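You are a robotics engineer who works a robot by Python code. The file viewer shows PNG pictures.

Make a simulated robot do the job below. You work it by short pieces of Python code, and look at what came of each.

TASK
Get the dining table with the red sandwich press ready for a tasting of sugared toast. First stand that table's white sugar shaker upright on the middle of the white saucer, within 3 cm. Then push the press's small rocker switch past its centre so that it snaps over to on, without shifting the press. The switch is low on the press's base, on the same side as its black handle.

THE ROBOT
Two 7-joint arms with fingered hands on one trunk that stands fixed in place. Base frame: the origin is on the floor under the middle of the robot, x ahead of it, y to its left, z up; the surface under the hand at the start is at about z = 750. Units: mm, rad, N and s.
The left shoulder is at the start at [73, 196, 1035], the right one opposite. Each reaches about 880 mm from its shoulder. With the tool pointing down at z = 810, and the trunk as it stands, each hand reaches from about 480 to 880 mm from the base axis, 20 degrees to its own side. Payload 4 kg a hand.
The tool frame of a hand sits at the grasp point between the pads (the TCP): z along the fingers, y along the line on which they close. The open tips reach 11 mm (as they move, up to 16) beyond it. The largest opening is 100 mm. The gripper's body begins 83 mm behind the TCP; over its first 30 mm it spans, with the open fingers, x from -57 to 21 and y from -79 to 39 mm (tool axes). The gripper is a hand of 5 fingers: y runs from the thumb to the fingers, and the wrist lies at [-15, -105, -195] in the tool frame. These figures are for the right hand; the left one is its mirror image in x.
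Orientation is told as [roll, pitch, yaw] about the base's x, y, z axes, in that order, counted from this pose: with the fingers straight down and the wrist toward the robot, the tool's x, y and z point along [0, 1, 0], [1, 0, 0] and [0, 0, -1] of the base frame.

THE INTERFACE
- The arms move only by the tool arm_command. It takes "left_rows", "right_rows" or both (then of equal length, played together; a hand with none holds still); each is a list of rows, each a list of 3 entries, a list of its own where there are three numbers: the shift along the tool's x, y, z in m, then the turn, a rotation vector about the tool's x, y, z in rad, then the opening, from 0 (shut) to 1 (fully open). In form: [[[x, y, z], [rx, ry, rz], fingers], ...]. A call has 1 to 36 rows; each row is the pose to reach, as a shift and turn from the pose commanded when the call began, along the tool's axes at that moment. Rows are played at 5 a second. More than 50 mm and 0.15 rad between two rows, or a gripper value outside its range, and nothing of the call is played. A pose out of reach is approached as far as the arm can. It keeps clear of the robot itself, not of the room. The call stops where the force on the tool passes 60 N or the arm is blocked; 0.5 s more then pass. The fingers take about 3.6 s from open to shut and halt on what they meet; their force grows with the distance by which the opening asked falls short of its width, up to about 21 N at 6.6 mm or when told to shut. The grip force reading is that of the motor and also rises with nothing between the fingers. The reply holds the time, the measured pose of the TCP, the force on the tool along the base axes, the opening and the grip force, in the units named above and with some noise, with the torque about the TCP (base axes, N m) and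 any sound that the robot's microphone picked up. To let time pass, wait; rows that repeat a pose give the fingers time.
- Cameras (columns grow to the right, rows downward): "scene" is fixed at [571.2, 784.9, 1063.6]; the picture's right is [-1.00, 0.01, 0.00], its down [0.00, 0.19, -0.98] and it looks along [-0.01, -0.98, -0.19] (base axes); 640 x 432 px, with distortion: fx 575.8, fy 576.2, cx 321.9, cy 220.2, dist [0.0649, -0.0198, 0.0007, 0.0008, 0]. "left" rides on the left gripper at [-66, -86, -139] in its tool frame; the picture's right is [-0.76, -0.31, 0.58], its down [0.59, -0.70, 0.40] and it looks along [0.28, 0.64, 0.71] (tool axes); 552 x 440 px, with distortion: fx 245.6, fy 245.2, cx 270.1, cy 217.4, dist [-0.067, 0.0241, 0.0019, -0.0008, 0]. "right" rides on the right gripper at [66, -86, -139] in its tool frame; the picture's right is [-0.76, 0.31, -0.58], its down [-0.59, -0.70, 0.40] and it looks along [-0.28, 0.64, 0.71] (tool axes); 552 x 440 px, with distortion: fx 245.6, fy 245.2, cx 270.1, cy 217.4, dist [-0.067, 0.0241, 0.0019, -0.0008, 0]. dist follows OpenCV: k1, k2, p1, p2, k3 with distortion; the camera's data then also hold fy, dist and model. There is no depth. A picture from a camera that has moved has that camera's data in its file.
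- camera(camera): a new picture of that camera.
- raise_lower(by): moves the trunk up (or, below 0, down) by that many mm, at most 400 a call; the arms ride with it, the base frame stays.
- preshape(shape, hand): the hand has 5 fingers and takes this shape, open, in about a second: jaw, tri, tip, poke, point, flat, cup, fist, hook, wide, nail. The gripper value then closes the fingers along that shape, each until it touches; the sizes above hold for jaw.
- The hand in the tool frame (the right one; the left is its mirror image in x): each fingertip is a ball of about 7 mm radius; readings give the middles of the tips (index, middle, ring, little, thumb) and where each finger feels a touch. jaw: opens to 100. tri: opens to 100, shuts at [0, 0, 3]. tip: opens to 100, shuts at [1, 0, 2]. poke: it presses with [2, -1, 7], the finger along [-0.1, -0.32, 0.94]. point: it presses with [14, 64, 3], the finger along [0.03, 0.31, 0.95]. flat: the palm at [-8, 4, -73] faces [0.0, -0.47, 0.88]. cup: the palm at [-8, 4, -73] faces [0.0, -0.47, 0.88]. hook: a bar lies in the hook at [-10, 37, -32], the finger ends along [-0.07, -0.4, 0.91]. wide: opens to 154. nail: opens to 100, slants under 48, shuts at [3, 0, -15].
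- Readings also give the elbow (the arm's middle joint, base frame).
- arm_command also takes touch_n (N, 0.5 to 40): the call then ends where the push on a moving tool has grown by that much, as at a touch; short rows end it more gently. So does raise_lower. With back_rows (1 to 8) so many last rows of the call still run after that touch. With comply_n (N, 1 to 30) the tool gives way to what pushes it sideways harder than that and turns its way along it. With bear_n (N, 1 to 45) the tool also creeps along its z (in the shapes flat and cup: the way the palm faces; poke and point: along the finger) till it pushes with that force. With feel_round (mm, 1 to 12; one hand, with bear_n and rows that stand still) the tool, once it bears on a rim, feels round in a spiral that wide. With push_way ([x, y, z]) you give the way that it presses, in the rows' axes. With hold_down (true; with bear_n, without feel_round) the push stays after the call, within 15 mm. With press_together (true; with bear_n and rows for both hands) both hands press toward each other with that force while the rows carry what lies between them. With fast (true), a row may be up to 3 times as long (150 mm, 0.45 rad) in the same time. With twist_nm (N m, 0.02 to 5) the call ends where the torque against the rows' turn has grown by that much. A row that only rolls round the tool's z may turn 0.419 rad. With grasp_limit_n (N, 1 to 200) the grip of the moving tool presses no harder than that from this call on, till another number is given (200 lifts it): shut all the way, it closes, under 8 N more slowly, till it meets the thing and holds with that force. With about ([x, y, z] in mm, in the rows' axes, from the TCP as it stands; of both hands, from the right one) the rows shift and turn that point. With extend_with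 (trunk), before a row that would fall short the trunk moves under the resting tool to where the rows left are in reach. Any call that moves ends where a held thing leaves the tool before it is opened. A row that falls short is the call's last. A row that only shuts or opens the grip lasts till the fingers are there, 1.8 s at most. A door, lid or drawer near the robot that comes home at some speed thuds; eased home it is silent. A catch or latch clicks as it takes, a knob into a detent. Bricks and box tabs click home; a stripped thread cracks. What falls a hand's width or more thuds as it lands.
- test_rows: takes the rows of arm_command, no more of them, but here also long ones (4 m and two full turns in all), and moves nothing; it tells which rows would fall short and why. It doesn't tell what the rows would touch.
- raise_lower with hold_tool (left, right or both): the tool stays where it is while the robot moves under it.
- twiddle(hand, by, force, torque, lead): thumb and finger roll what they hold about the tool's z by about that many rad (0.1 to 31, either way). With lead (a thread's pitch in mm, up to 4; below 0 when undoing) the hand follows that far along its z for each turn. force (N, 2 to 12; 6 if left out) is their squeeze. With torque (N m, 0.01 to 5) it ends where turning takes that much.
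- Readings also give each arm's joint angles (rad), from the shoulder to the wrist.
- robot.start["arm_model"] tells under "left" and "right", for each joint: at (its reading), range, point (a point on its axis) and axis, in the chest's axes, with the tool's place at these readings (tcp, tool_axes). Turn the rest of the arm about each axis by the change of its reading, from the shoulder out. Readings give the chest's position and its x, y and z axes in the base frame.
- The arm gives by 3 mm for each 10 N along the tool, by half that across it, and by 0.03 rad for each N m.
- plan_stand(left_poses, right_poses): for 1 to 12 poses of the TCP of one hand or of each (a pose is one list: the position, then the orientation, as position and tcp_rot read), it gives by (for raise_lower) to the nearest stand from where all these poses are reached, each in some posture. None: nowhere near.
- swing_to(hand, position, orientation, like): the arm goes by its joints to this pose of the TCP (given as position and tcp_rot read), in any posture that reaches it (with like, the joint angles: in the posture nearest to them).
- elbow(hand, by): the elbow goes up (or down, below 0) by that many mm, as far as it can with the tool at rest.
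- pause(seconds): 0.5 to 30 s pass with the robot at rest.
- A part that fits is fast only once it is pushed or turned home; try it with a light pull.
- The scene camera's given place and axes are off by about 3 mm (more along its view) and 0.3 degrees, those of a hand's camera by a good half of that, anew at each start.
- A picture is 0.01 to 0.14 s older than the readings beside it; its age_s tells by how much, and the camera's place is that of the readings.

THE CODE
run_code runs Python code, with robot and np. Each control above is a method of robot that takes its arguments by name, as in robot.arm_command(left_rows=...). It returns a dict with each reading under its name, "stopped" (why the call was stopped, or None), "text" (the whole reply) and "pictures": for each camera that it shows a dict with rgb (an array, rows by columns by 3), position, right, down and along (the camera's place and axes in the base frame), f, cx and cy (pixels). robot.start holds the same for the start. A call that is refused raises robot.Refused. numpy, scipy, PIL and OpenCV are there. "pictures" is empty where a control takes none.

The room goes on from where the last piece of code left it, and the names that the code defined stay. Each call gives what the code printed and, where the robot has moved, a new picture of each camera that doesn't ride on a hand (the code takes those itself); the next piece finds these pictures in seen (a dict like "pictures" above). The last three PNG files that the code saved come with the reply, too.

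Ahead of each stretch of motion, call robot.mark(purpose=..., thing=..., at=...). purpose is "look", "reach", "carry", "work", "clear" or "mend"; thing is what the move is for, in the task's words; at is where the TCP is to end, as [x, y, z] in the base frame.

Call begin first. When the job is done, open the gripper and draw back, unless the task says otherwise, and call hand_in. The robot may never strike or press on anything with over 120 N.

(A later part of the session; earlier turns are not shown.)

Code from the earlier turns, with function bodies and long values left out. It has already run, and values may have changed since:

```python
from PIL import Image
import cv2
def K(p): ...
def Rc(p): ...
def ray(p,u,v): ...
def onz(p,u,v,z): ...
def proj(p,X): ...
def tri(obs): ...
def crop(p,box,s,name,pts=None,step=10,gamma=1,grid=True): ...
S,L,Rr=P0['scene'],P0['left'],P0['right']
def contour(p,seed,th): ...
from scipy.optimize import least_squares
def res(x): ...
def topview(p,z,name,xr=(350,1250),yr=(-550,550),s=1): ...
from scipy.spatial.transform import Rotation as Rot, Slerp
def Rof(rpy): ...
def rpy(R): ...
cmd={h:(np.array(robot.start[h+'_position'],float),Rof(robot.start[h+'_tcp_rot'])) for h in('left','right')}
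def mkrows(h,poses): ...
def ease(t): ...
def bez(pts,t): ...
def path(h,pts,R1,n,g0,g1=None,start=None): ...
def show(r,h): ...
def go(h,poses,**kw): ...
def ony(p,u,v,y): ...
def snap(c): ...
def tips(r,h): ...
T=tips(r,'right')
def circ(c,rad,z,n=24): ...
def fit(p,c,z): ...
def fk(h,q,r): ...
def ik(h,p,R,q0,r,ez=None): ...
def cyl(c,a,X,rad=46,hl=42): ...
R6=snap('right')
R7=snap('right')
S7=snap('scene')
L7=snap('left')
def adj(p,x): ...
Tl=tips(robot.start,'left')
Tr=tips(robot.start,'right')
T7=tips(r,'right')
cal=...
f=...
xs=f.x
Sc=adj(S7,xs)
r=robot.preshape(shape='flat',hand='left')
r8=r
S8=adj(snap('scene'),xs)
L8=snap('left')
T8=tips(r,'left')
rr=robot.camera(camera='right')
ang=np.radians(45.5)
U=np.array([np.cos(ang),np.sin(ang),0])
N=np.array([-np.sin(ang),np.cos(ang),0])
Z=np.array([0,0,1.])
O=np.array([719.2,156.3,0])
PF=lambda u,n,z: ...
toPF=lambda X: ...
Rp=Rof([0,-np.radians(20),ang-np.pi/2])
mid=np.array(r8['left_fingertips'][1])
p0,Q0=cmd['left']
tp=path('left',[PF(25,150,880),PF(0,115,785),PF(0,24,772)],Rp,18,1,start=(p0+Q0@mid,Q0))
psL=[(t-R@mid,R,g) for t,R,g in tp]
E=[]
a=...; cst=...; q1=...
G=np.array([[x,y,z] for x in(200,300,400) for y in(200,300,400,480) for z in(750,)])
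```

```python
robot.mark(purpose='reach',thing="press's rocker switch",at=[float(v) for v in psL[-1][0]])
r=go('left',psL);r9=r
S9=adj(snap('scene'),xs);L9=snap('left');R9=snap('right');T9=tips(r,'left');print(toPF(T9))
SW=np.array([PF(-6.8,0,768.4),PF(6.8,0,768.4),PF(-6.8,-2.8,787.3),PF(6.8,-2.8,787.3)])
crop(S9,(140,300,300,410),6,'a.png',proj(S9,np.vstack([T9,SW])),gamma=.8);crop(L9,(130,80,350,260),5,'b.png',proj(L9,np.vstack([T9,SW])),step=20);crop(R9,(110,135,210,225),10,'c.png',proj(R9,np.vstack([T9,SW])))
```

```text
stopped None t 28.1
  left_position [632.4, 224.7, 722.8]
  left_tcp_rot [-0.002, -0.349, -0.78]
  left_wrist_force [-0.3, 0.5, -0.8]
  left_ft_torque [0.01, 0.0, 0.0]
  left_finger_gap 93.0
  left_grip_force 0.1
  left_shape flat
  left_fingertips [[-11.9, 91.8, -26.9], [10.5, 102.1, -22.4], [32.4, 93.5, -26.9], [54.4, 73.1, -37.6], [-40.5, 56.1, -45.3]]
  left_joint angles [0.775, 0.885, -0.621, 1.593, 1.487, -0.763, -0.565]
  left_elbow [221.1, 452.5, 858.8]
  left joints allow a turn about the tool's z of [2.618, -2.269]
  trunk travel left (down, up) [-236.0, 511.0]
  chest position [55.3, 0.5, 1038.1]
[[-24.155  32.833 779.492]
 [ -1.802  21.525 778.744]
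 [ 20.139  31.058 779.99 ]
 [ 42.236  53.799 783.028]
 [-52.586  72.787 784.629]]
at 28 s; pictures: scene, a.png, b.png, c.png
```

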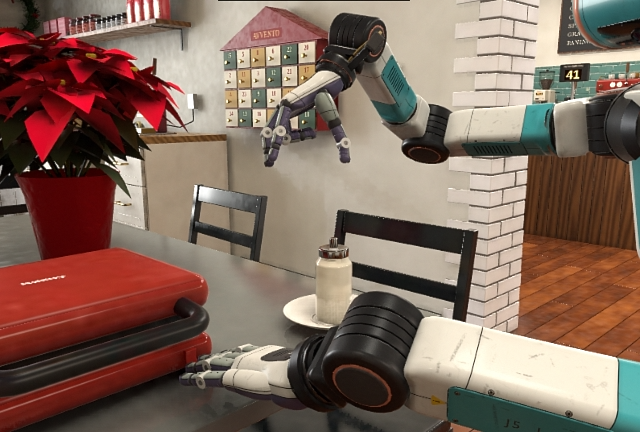

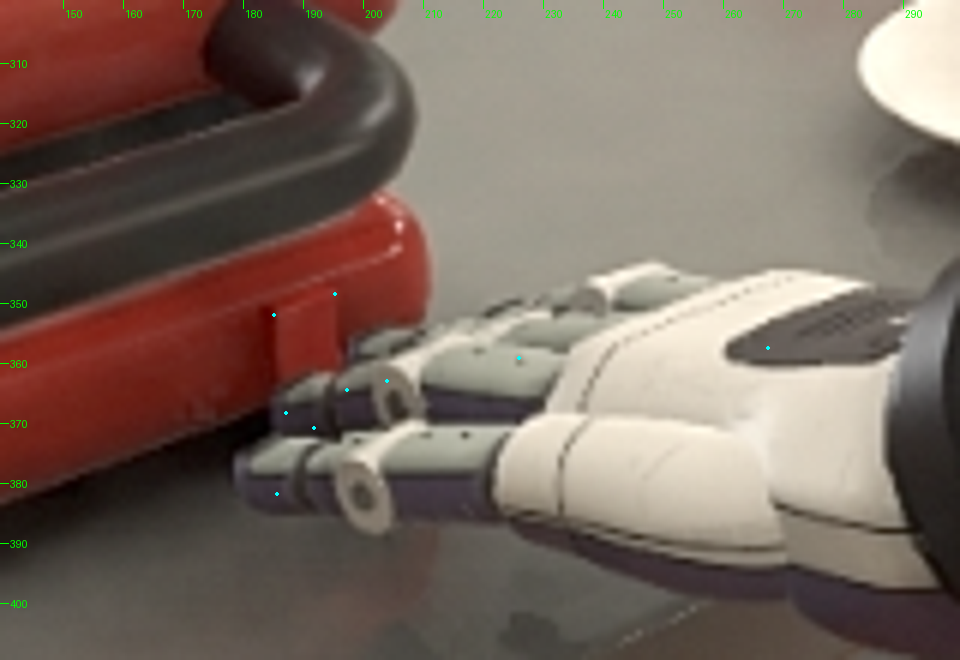

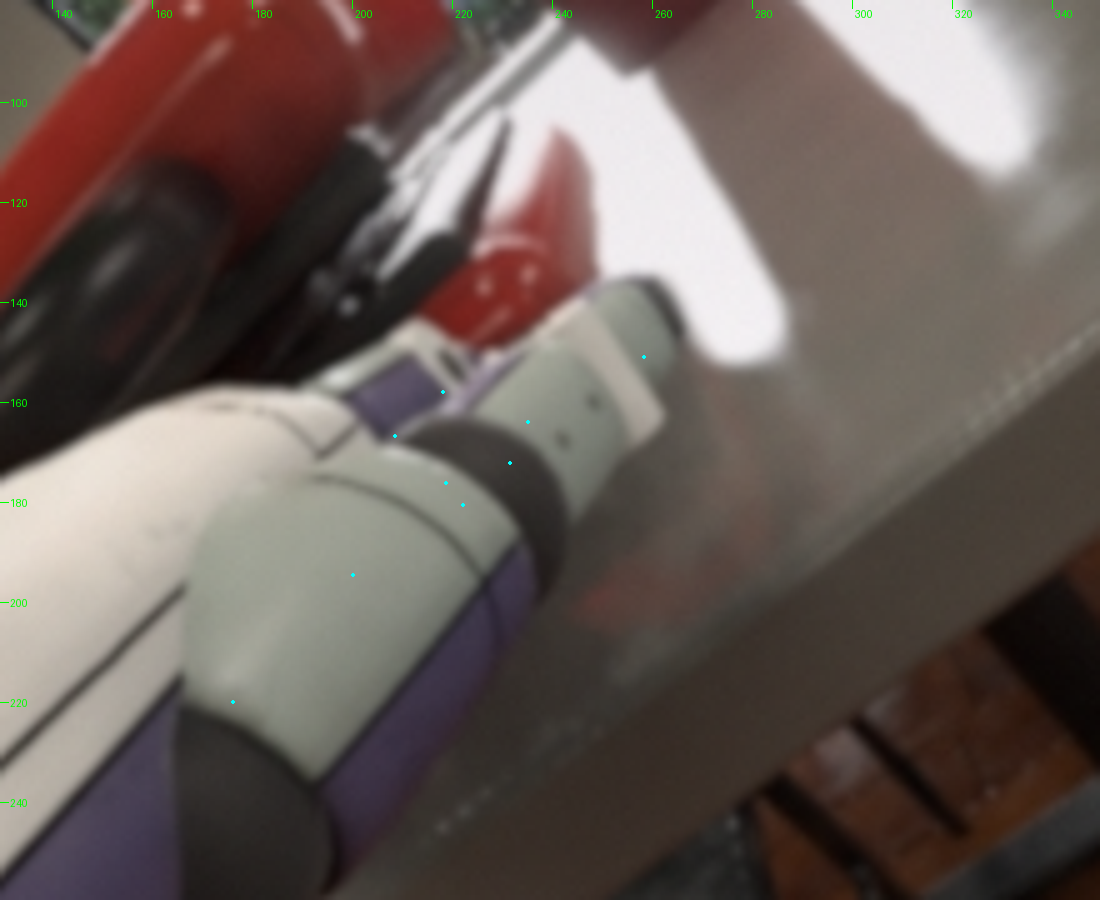

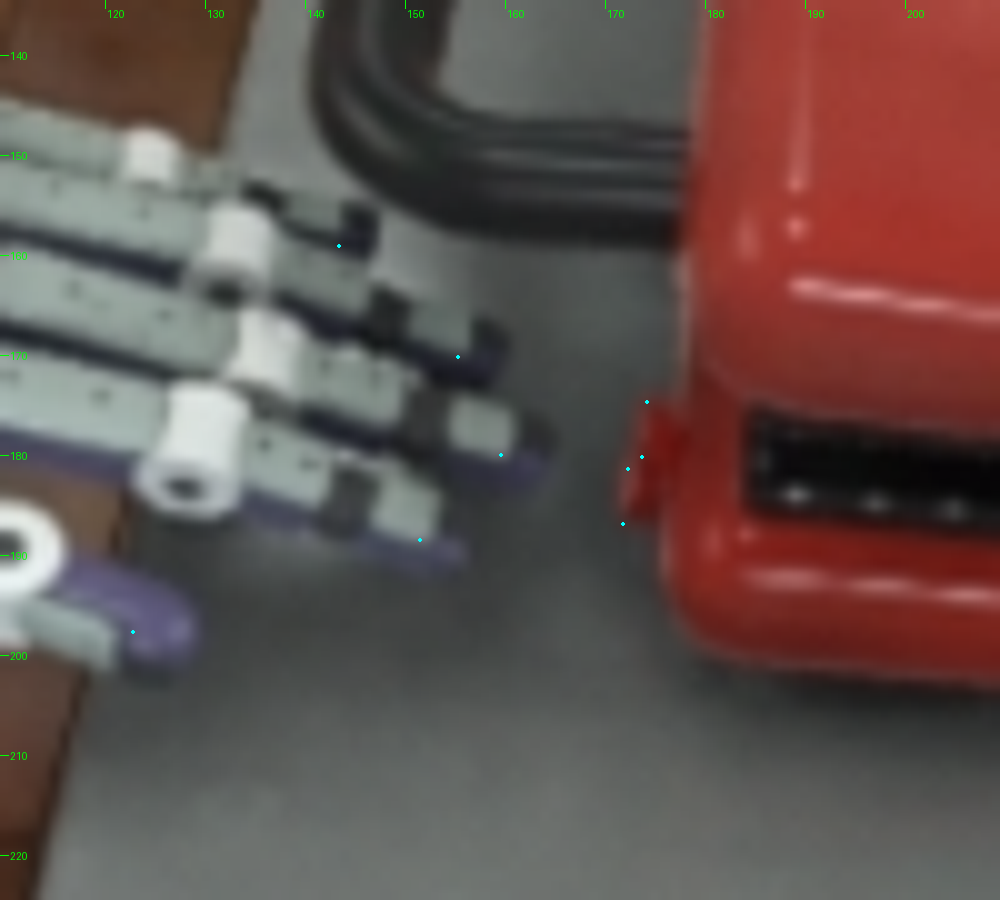

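```python
p0,Q0=cmd['left'];off=p0-T9[1]
way=[(-0.8,18,774.5),(0,14,771.8),(0,11,771.5),(0,9,771.5)]+[(0,n,771.5) for n in np.arange(8.2,0.9,-0.8)]
ps=[(PF(*w)+off,Q0,1) for w in way]
robot.mark(purpose='work',thing="press's rocker switch",at=[float(v) for v in PF(0,3,771.5)+off])
r=go('left',ps,touch_n=5);r10=r
print([l for l in r['text'].split('\n') if not l.startswith(('left_','right_'))])
S10=adj(snap('scene'),xs);R10=snap('right');T10=tips(r,'left');print(toPF(T10))
crop(S10,(160,330,240,395),12,'a.png',proj(S10,np.vstack([T10,SW])),gamma=.8);crop(R10,(140,155,200,210),16,'c.png',proj(R10,np.vstack([T10,SW])))
```

```text
stopped stopped in row 8 (left hand): the force on the tool changed by as much as was asked; the commanded pose now lies on the row's line, as far along as the tool got t 30.3
  left_position [644.4, 217.3, 718.6]
  left_tcp_rot [0.001, -0.361, -0.777]
  left_wrist_force [-2.6, 2.2, 0.1]
  left_ft_torque [-0.12, -0.1, 0.02]
  left_finger_gap 93.0
  left_grip_force 0.0
  left_shape flat
  left_fingertips [[-11.9, 91.8, -26.9], [11.3, 100.7, -22.1], [32.4, 93.5, -26.9], [54.4, 73.1, -37.6], [-40.5, 56.1, -45.3]]
  left_touch [None, [5.9, 108.8, -21.2], None, None, None]
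  left_joint angles [0.792, 0.845, -0.628, 1.553, 1.478, -0.756, -0.583]
  left_elbow [233.4, 441.5, 854.2]
  left joints allow a turn about the tool's z of [2.443, -4.363]
  trunk travel left (down, up) [-235.0, 511.0]
  chest position [55.1, 0.7, 1038.1]
  stopped in row 8 (left hand) the force on the tool changed by as much as was asked; the commanded pose now lies on the row's line, as far along as the tool got
['time: 30.3', "left joints allow a turn about the tool's z of: [2.443, -4.363]", 'trunk travel left (down, up): [-235.0, 511.0]', 'chest position: [55.1, 0.7, 1038.1]', 'chest axes: [[0.9838, 0.0, -0.1791], [0.0, 1.0, -0.0002], [0.1791, 0.0002, 0.9838]]', "stopped in row 8 (left hand): the force on the tool changed by as much as was asked; the commanded pose now lies on the row's line, as far along as the tool got"]
[[-20.872  19.725 776.18 ]
 [  2.33    9.704 774.854]
 [ 23.428  18.135 776.822]
 [ 45.425  41.    779.647]
 [-49.477  59.622 780.757]]
at 30 s; pictures: scene, a.png, c.png
```

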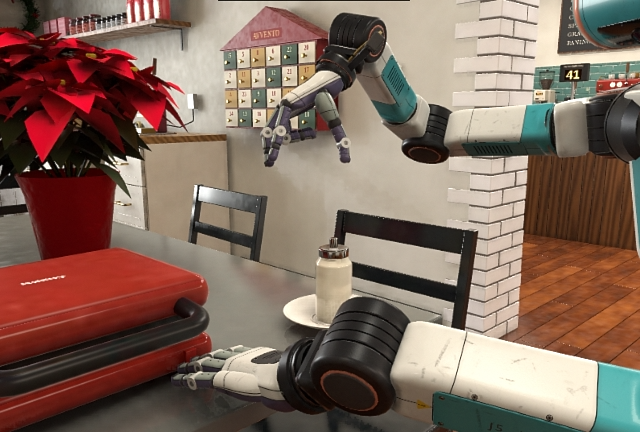

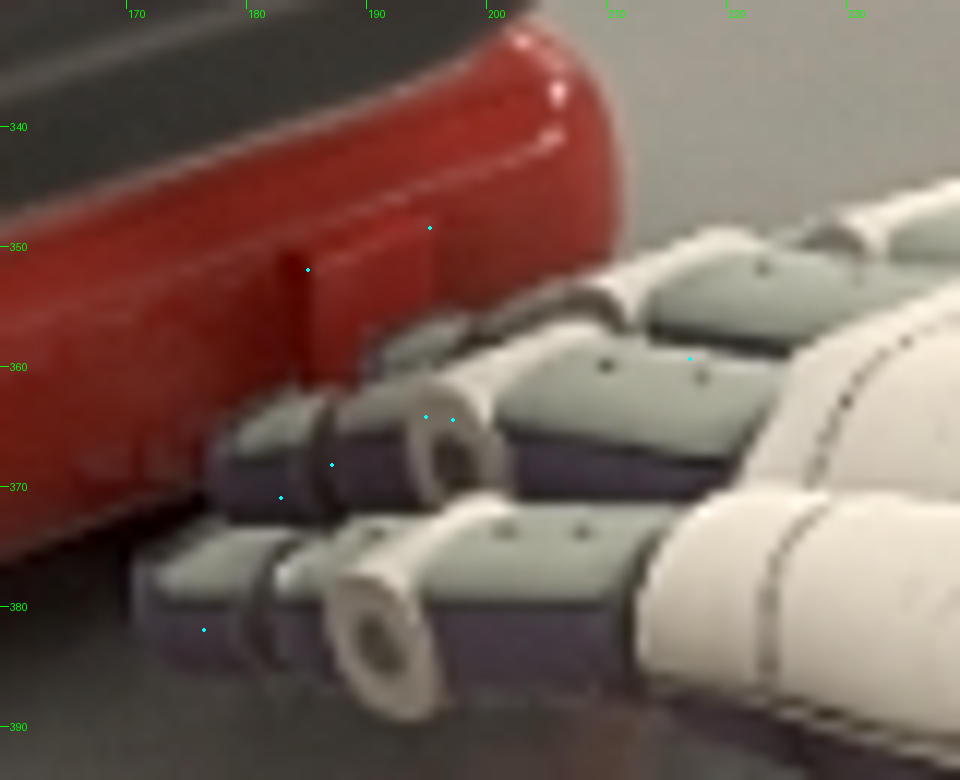

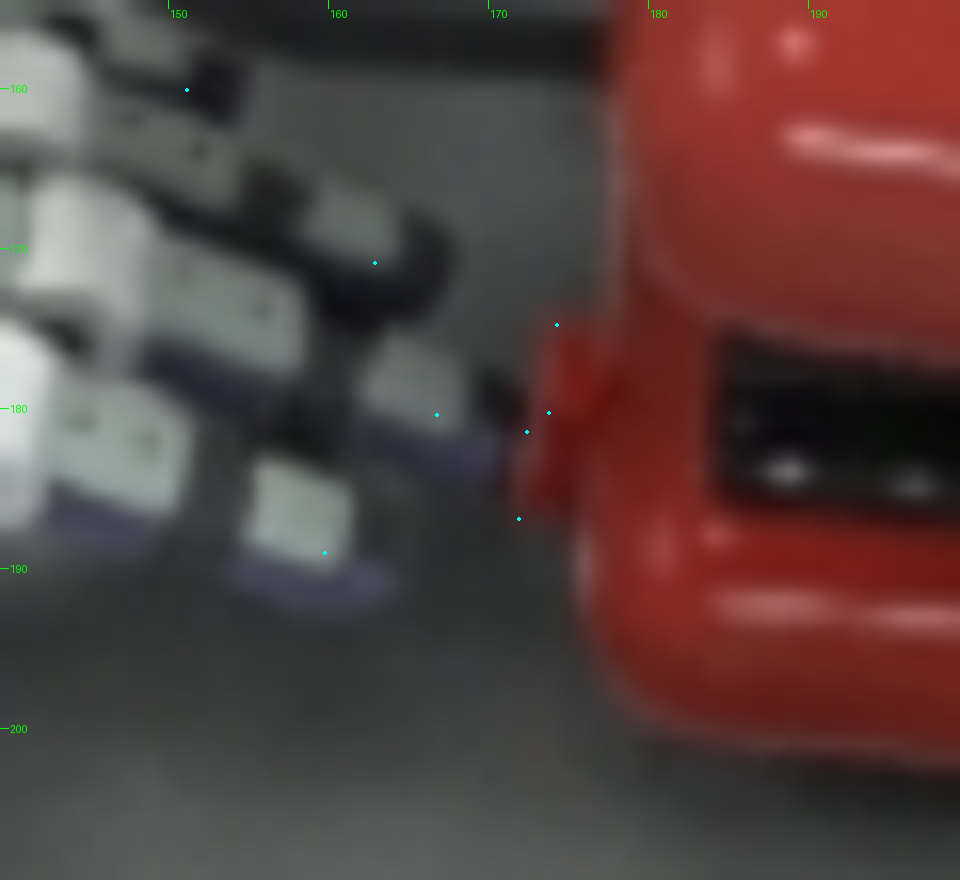

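```python
p0,Q0=cmd['left']
robot.mark(purpose='mend',thing="press's rocker switch",at=[float(v) for v in p0+5*N-6*Z])
r=go('left',[(p0+4*N,Q0,1),(p0+6*N-3.5*Z-0.5*U,Q0,1),(p0+5*N-6*Z-U,Q0,1)]);r11=r
S11=adj(snap('scene'),xs);R11=snap('right');T11=tips(r,'left');print(toPF(T11))
crop(S11,(160,330,240,395),12,'a.png',proj(S11,np.vstack([T11,SW])),gamma=.8);crop(R11,(140,155,200,210),16,'c.png',proj(R11,np.vstack([T11,SW])))
```

```text
stopped None t 31.2
  left_position [638.9, 218.8, 712.0]
  left_tcp_rot [-0.001, -0.348, -0.776]
  left_wrist_force [-1.5, -0.6, 1.1]
  left_ft_torque [0.03, -0.01, 0.0]
  left_finger_gap 93.0
  left_grip_force 0.0
  left_shape flat
  left_fingertips [[-11.9, 91.8, -26.9], [10.8, 101.7, -22.8], [32.4, 93.5, -26.9], [54.4, 73.1, -37.6], [-40.5, 56.1, -45.3]]
  left_joint angles [0.778, 0.852, -0.632, 1.559, 1.473, -0.754, -0.581]
  left_elbow [230.2, 441.5, 851.3]
  left joints allow a turn about the tool's z of [2.443, -4.363]
  trunk travel left (down, up) [-235.0, 511.0]
  chest position [55.3, 0.6, 1038.1]
[[-23.526  23.953 768.604]
 [ -0.823  13.256 768.105]
 [ 20.775  22.37  769.142]
 [ 42.77   45.203 772.223]
 [-52.135  63.778 773.754]]
at 31 s; pictures: scene, a.png, c.png
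```

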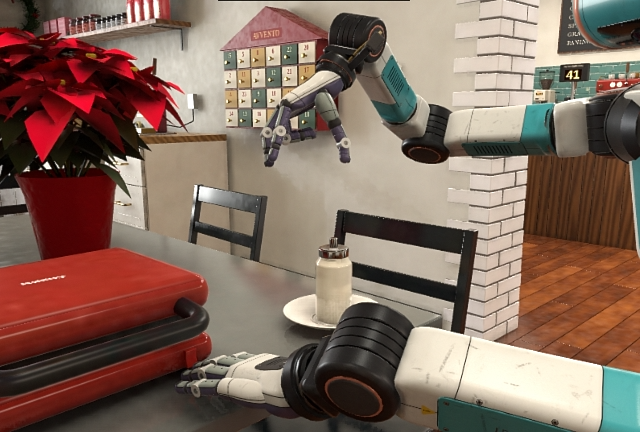

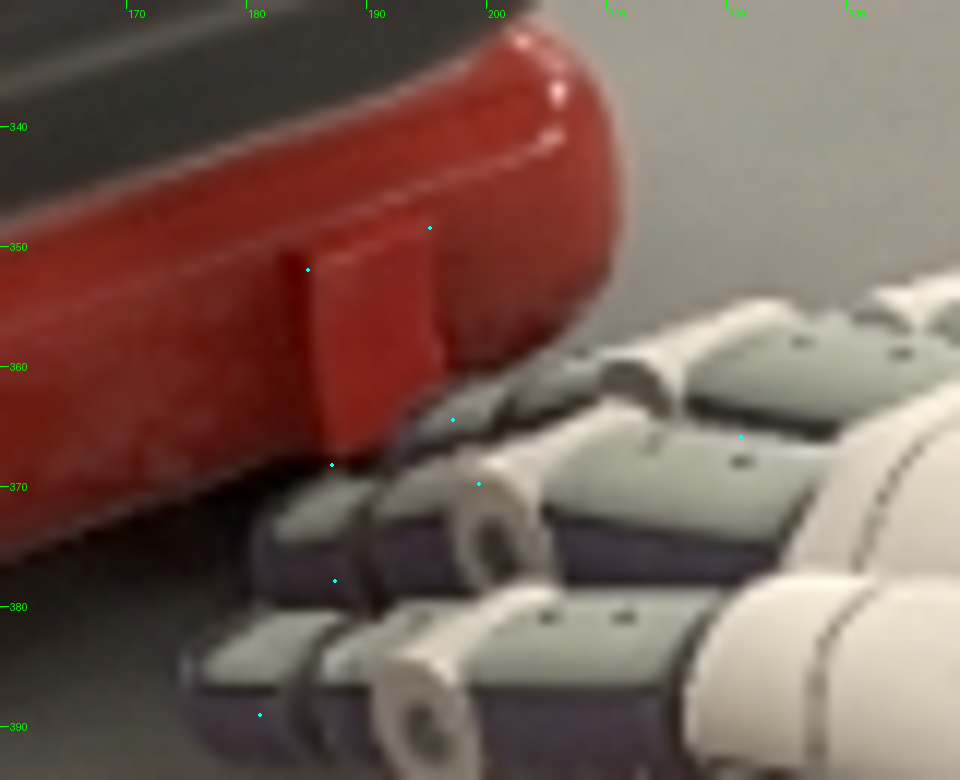

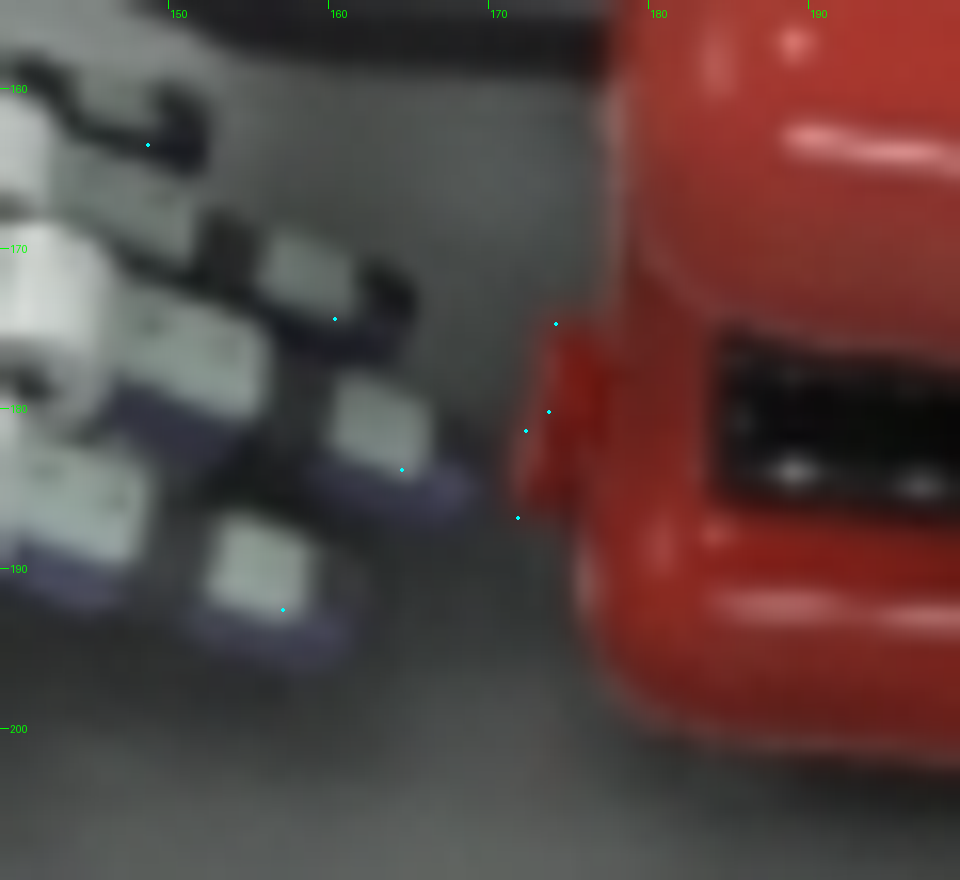

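```python
p0,Q0=cmd['left']
robot.mark(purpose='work',thing="press's rocker switch",at=[float(v) for v in p0-7*N])
r=go('left',[(p0-d*N+0.3*Z,Q0,1) for d in np.arange(1,9.5,0.8)],touch_n=6);r12=r
print([l for l in r['text'].split('\n') if not l.startswith(('left_','right_'))])
S12=adj(snap('scene'),xs);R12=snap('right');T12=tips(r,'left');print(toPF(T12))
crop(S12,(160,330,240,395),12,'a.png',proj(S12,np.vstack([T12,SW])),gamma=.8);crop(R12,(140,155,200,210),16,'c.png',proj(R12,np.vstack([T12,SW])))
```

```text
stopped stopped in row 10 (left hand): the force on the tool changed by as much as was asked; the commanded pose now lies on the row's line, as far along as the tool got t 33.7
  left_position [644.2, 216.6, 710.9]
  left_tcp_rot [-0.002, -0.348, -0.778]
  left_wrist_force [-3.3, 2.4, -1.0]
  left_ft_torque [-0.06, -0.09, 0.02]
  left_finger_gap 93.0
  left_grip_force 0.1
  left_shape flat
  left_fingertips [[-11.9, 91.8, -26.9], [10.0, 101.0, -21.4], [32.4, 93.5, -26.9], [54.4, 73.1, -37.6], [-40.5, 56.1, -45.3]]
  left_touch [None, [7.6, 108.7, -21.8], None, None, None]
  left_joint angles [0.789, 0.836, -0.635, 1.541, 1.468, -0.757, -0.585]
  left_elbow [231.6, 441.0, 851.3]
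  left joints allow a turn about the tool's z of [2.443, -2.443]
  trunk travel left (down, up) [-235.0, 511.0]
  chest position [55.1, 0.8, 1038.1]
  heard click
  stopped in row 10 (left hand) the force on the tool changed by as much as was asked; the commanded pose now lies on the row's line, as far along as the tool got
['time: 33.7', "left joints allow a turn about the tool's z of: [2.443, -2.443]", 'trunk travel left (down, up): [-235.0, 511.0]', 'chest position: [55.1, 0.8, 1038.1]', 'chest axes: [[0.9838, 0.0, -0.1792], [-0.0001, 1.0, -0.0003], [0.1792, 0.0003, 0.9838]]', 'heard: click', "stopped in row 10 (left hand): the force on the tool changed by as much as was asked; the commanded pose now lies on the row's line, as far along as the tool got"]
[[-21.508  18.659 767.515]
 [  0.367   8.091 765.441]
 [ 22.79   16.972 768.012]
 [ 44.842  39.753 771.072]
 [-50.018  58.551 772.692]]
at 34 s; pictures: scene, a.png, c.png
```

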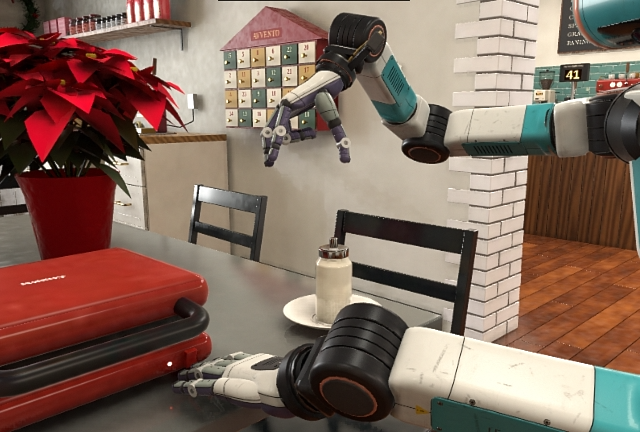

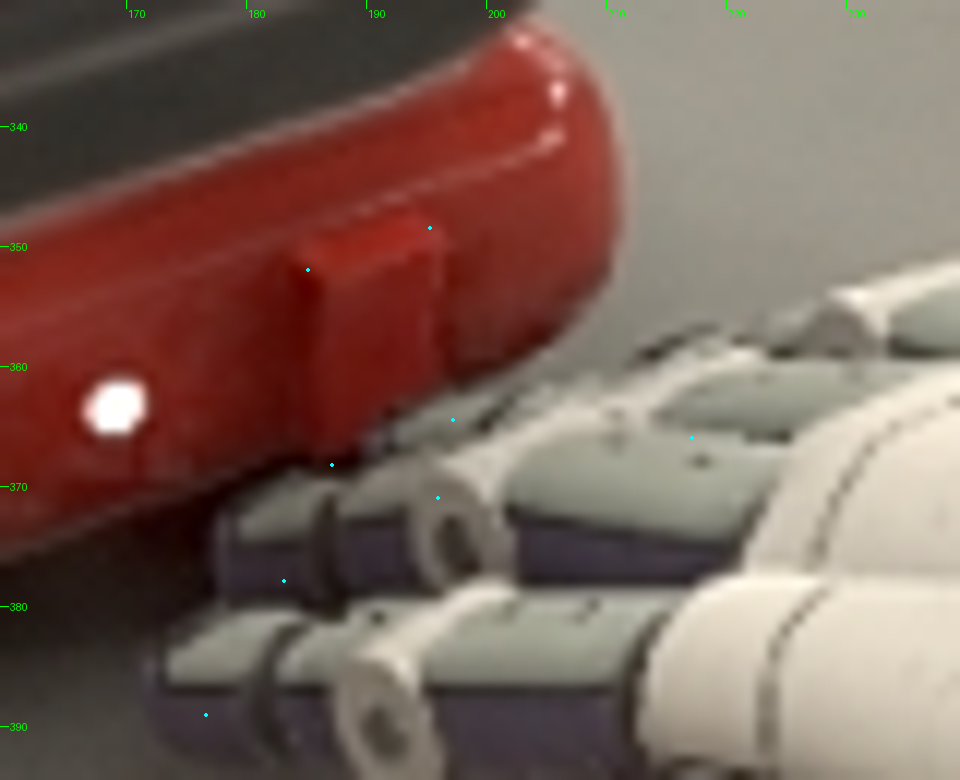

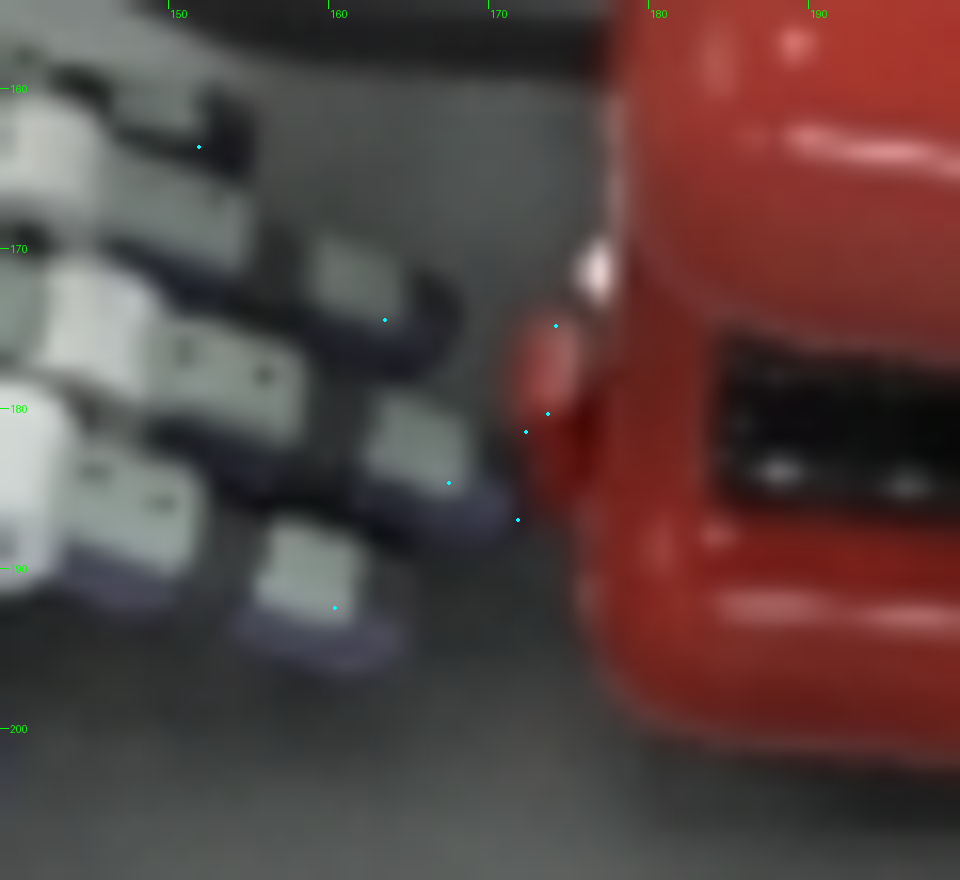

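```python
p0,Q0=cmd['left']
ps=path('left',[p0+80*N+6*Z,p0+115*N+30*Z,p0+120*N+170*Z],Q0,12,1)
print(robot.test_rows(left_rows=mkrows('left',ps))['text'])
robot.mark(purpose='clear',thing="press's rocker switch",at=[float(v) for v in ps[-1][0]])
r=go('left',ps)
print([l for l in r['text'].split('\n') if not l.startswith(('left_','right_'))])
S13=snap('scene');R13=snap('right')
a=crop(S,(150,320,220,385),9,'a.png',gamma=.8);b=crop(S13,(150,320,220,385),9,'a.png',gamma=.8)
im=Image.new('RGB',(a.width*2,a.height));im.paste(a,(0,0));im.paste(b,(a.width,0));im.save('a.png')
Image.fromarray(np.clip(3*np.abs(S13['rgb'].astype(int)-S['rgb']),0,255).astype(np.uint8)).resize((1280,864)).save('b.png')
crop(R13,(0,0,552,440),2,'c.png',step=50)
print('spout',onz(R13,170,302,878),'saucer',fit(R13,contour(R13,(130,350),170),773))
```

```text
every row is in reach
left fingertips at the last pose, as now bent (base frame): [[604.0, 236.0, 939.0], [627.0, 245.0, 937.0], [636.0, 267.0, 940.0], [636.0, 299.0, 943.0], [556.0, 244.0, 944.0]]
stopped None t 36.6
  left_position [558.1, 295.4, 881.5]
  left_tcp_rot [-0.001, -0.348, -0.778]
  left_wrist_force [0.3, -0.1, 0.1]
  left_ft_torque [0.01, 0.01, 0.0]
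  left_finger_gap 93.0
  left_grip_force 0.0
  left_shape flat
  left_fingertips [[-11.9, 91.8, -26.9], [10.3, 102.8, -23.1], [32.4, 93.5, -26.9], [54.4, 73.1, -37.6], [-40.5, 56.1, -45.3]]
  left_joint angles [0.726, 1.26, -0.367, 1.876, 1.756, -0.909, -0.445]
  left_elbow [155.8, 521.9, 951.4]
  left joints allow a turn about the tool's z of [2.793, -2.967]
  trunk travel left (down, up) [-235.0, 511.0]
  chest position [55.2, 0.6, 1038.0]
['time: 36.6', "left joints allow a turn about the tool's z of: [2.793, -2.967]", 'trunk travel left (down, up): [-235.0, 511.0]', 'chest position: [55.2, 0.6, 1038.0]', 'chest axes: [[0.9838, 0.0001, -0.1793], [-0.0001, 1.0, -0.0001], [0.1793, 0.0001, 0.9838]]']
spout [551.493 -29.1   878.   ] saucer [539.831 -28.667  79.622]
at 37 s; pictures: scene, a.png, b.png, c.png
```

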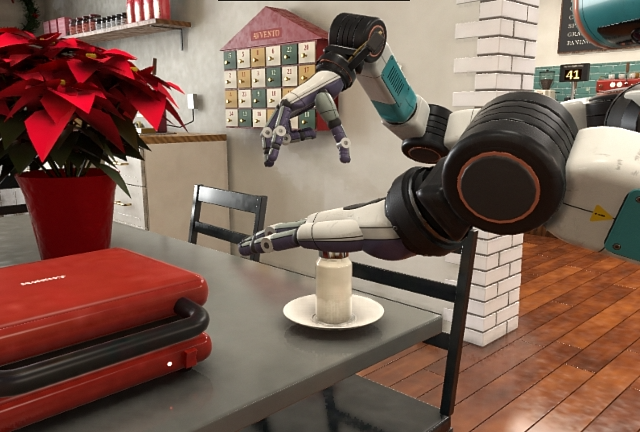

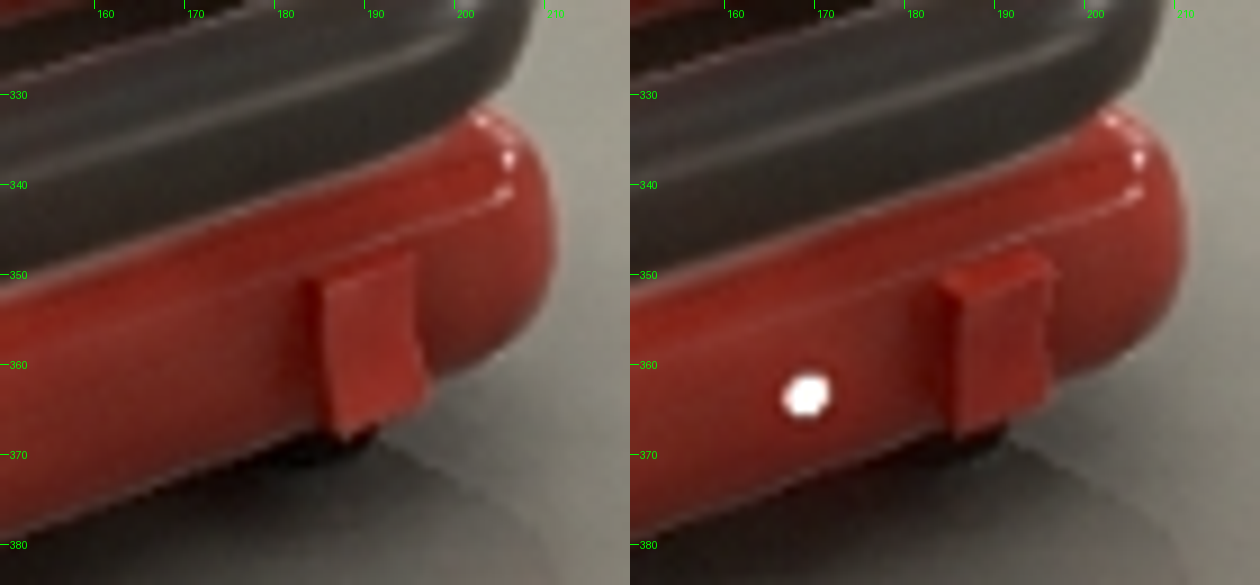

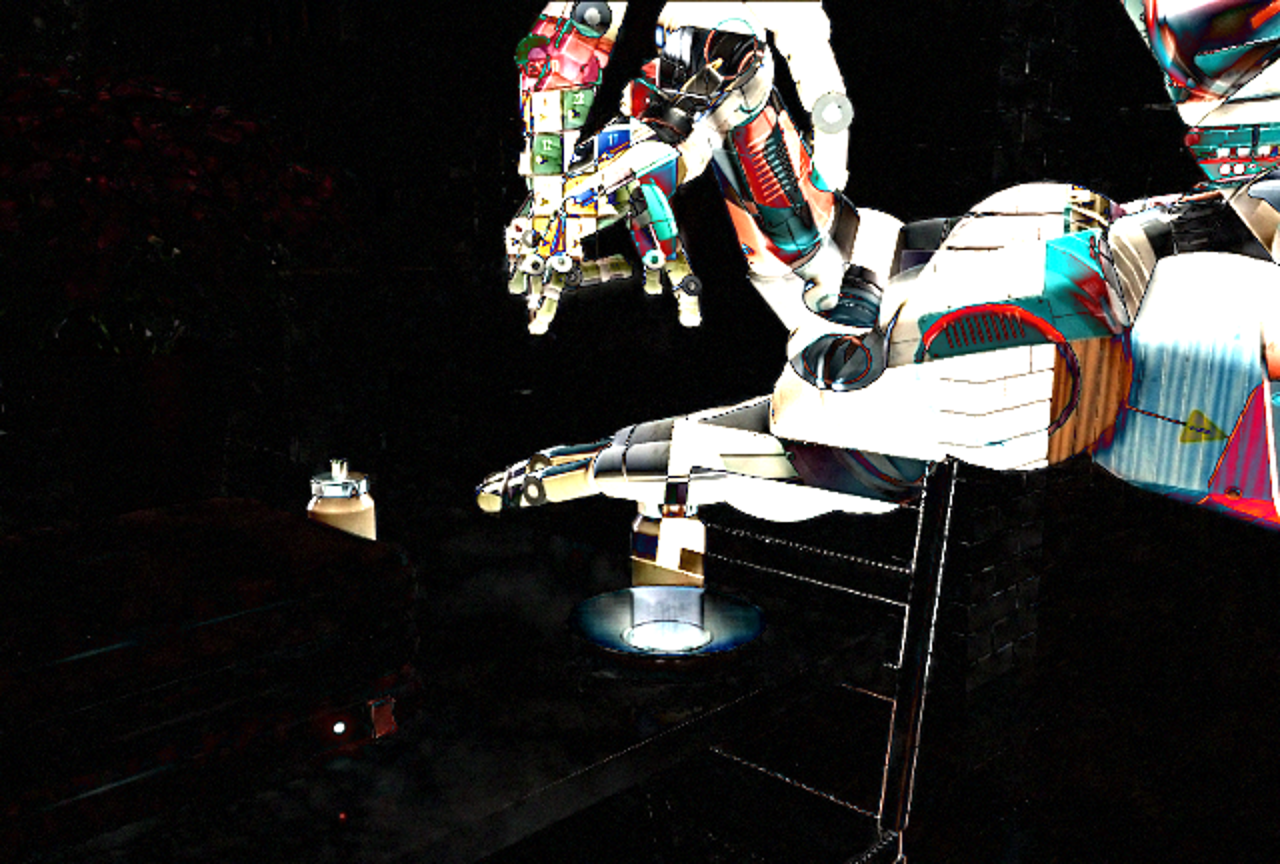

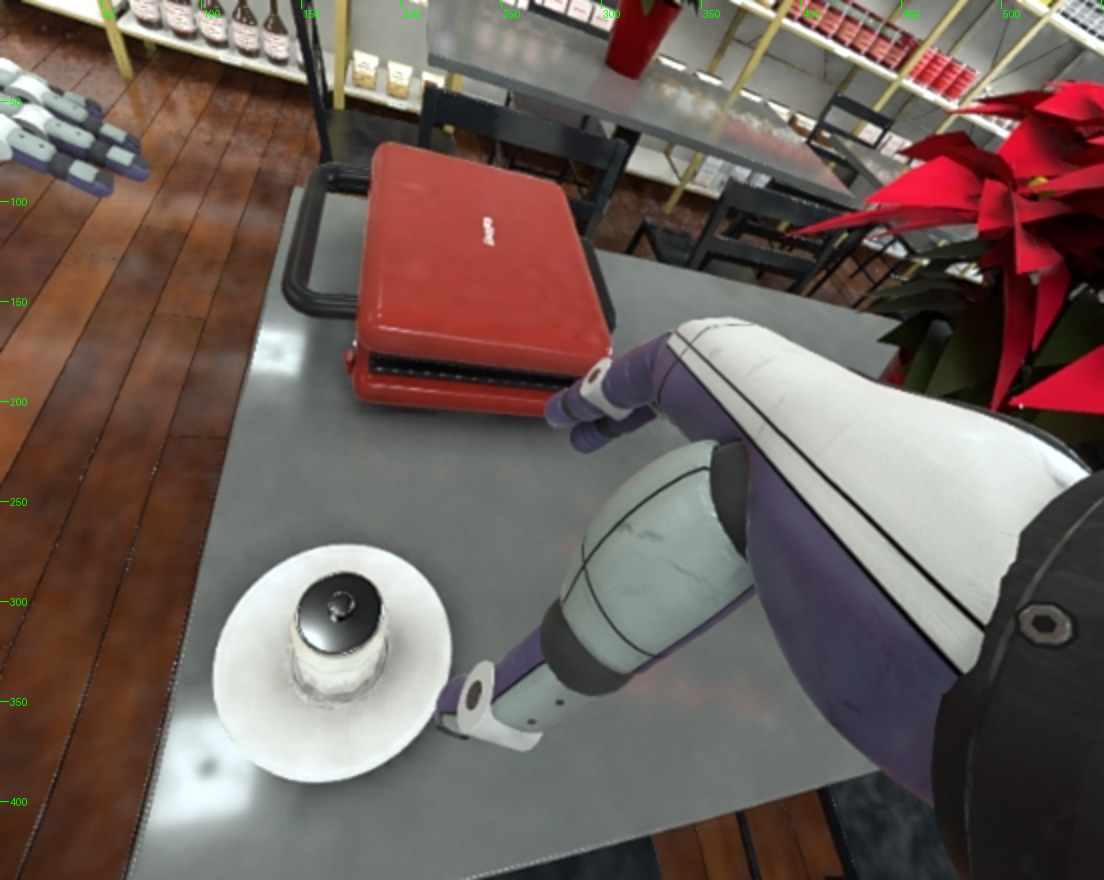

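```python
rim=np.array([(213,670),(345,544),(452,645),(315,782),(250,588),(410,738),(420,571)])/2-.25
c=fit(R13,rim,773);s=onz(R13,170,302,878);print(c,s,np.hypot(*(c[:2]-s[:2])))
g=lambda p,b:p['rgb'][b[1]:b[3],b[0]:b[2]].mean(2).astype(np.float32)
for nm,b in dict(chair=(440,335,470,410),press=(0,275,215,345)).items(): print(nm,cv2.phaseCorrelate(g(S,b),g(S13,b),cv2.createHanningWindow((b[2]-b[0],b[3]-b[1]),cv2.CV_32F)))
```

```text
[552.337 -29.661  74.381] [551.493 -29.1   878.   ] 1.014088198887821
chair ((0.6364366990975228, 0.23592060340364185), 1.0356610678566827)
press ((-0.06098590300523199, -0.01481272522195809), 0.9481985318807908)
at 37 s; pictures: none, as the robot has not moved
```

Request:
hand_in()

```text
Handed in.
```

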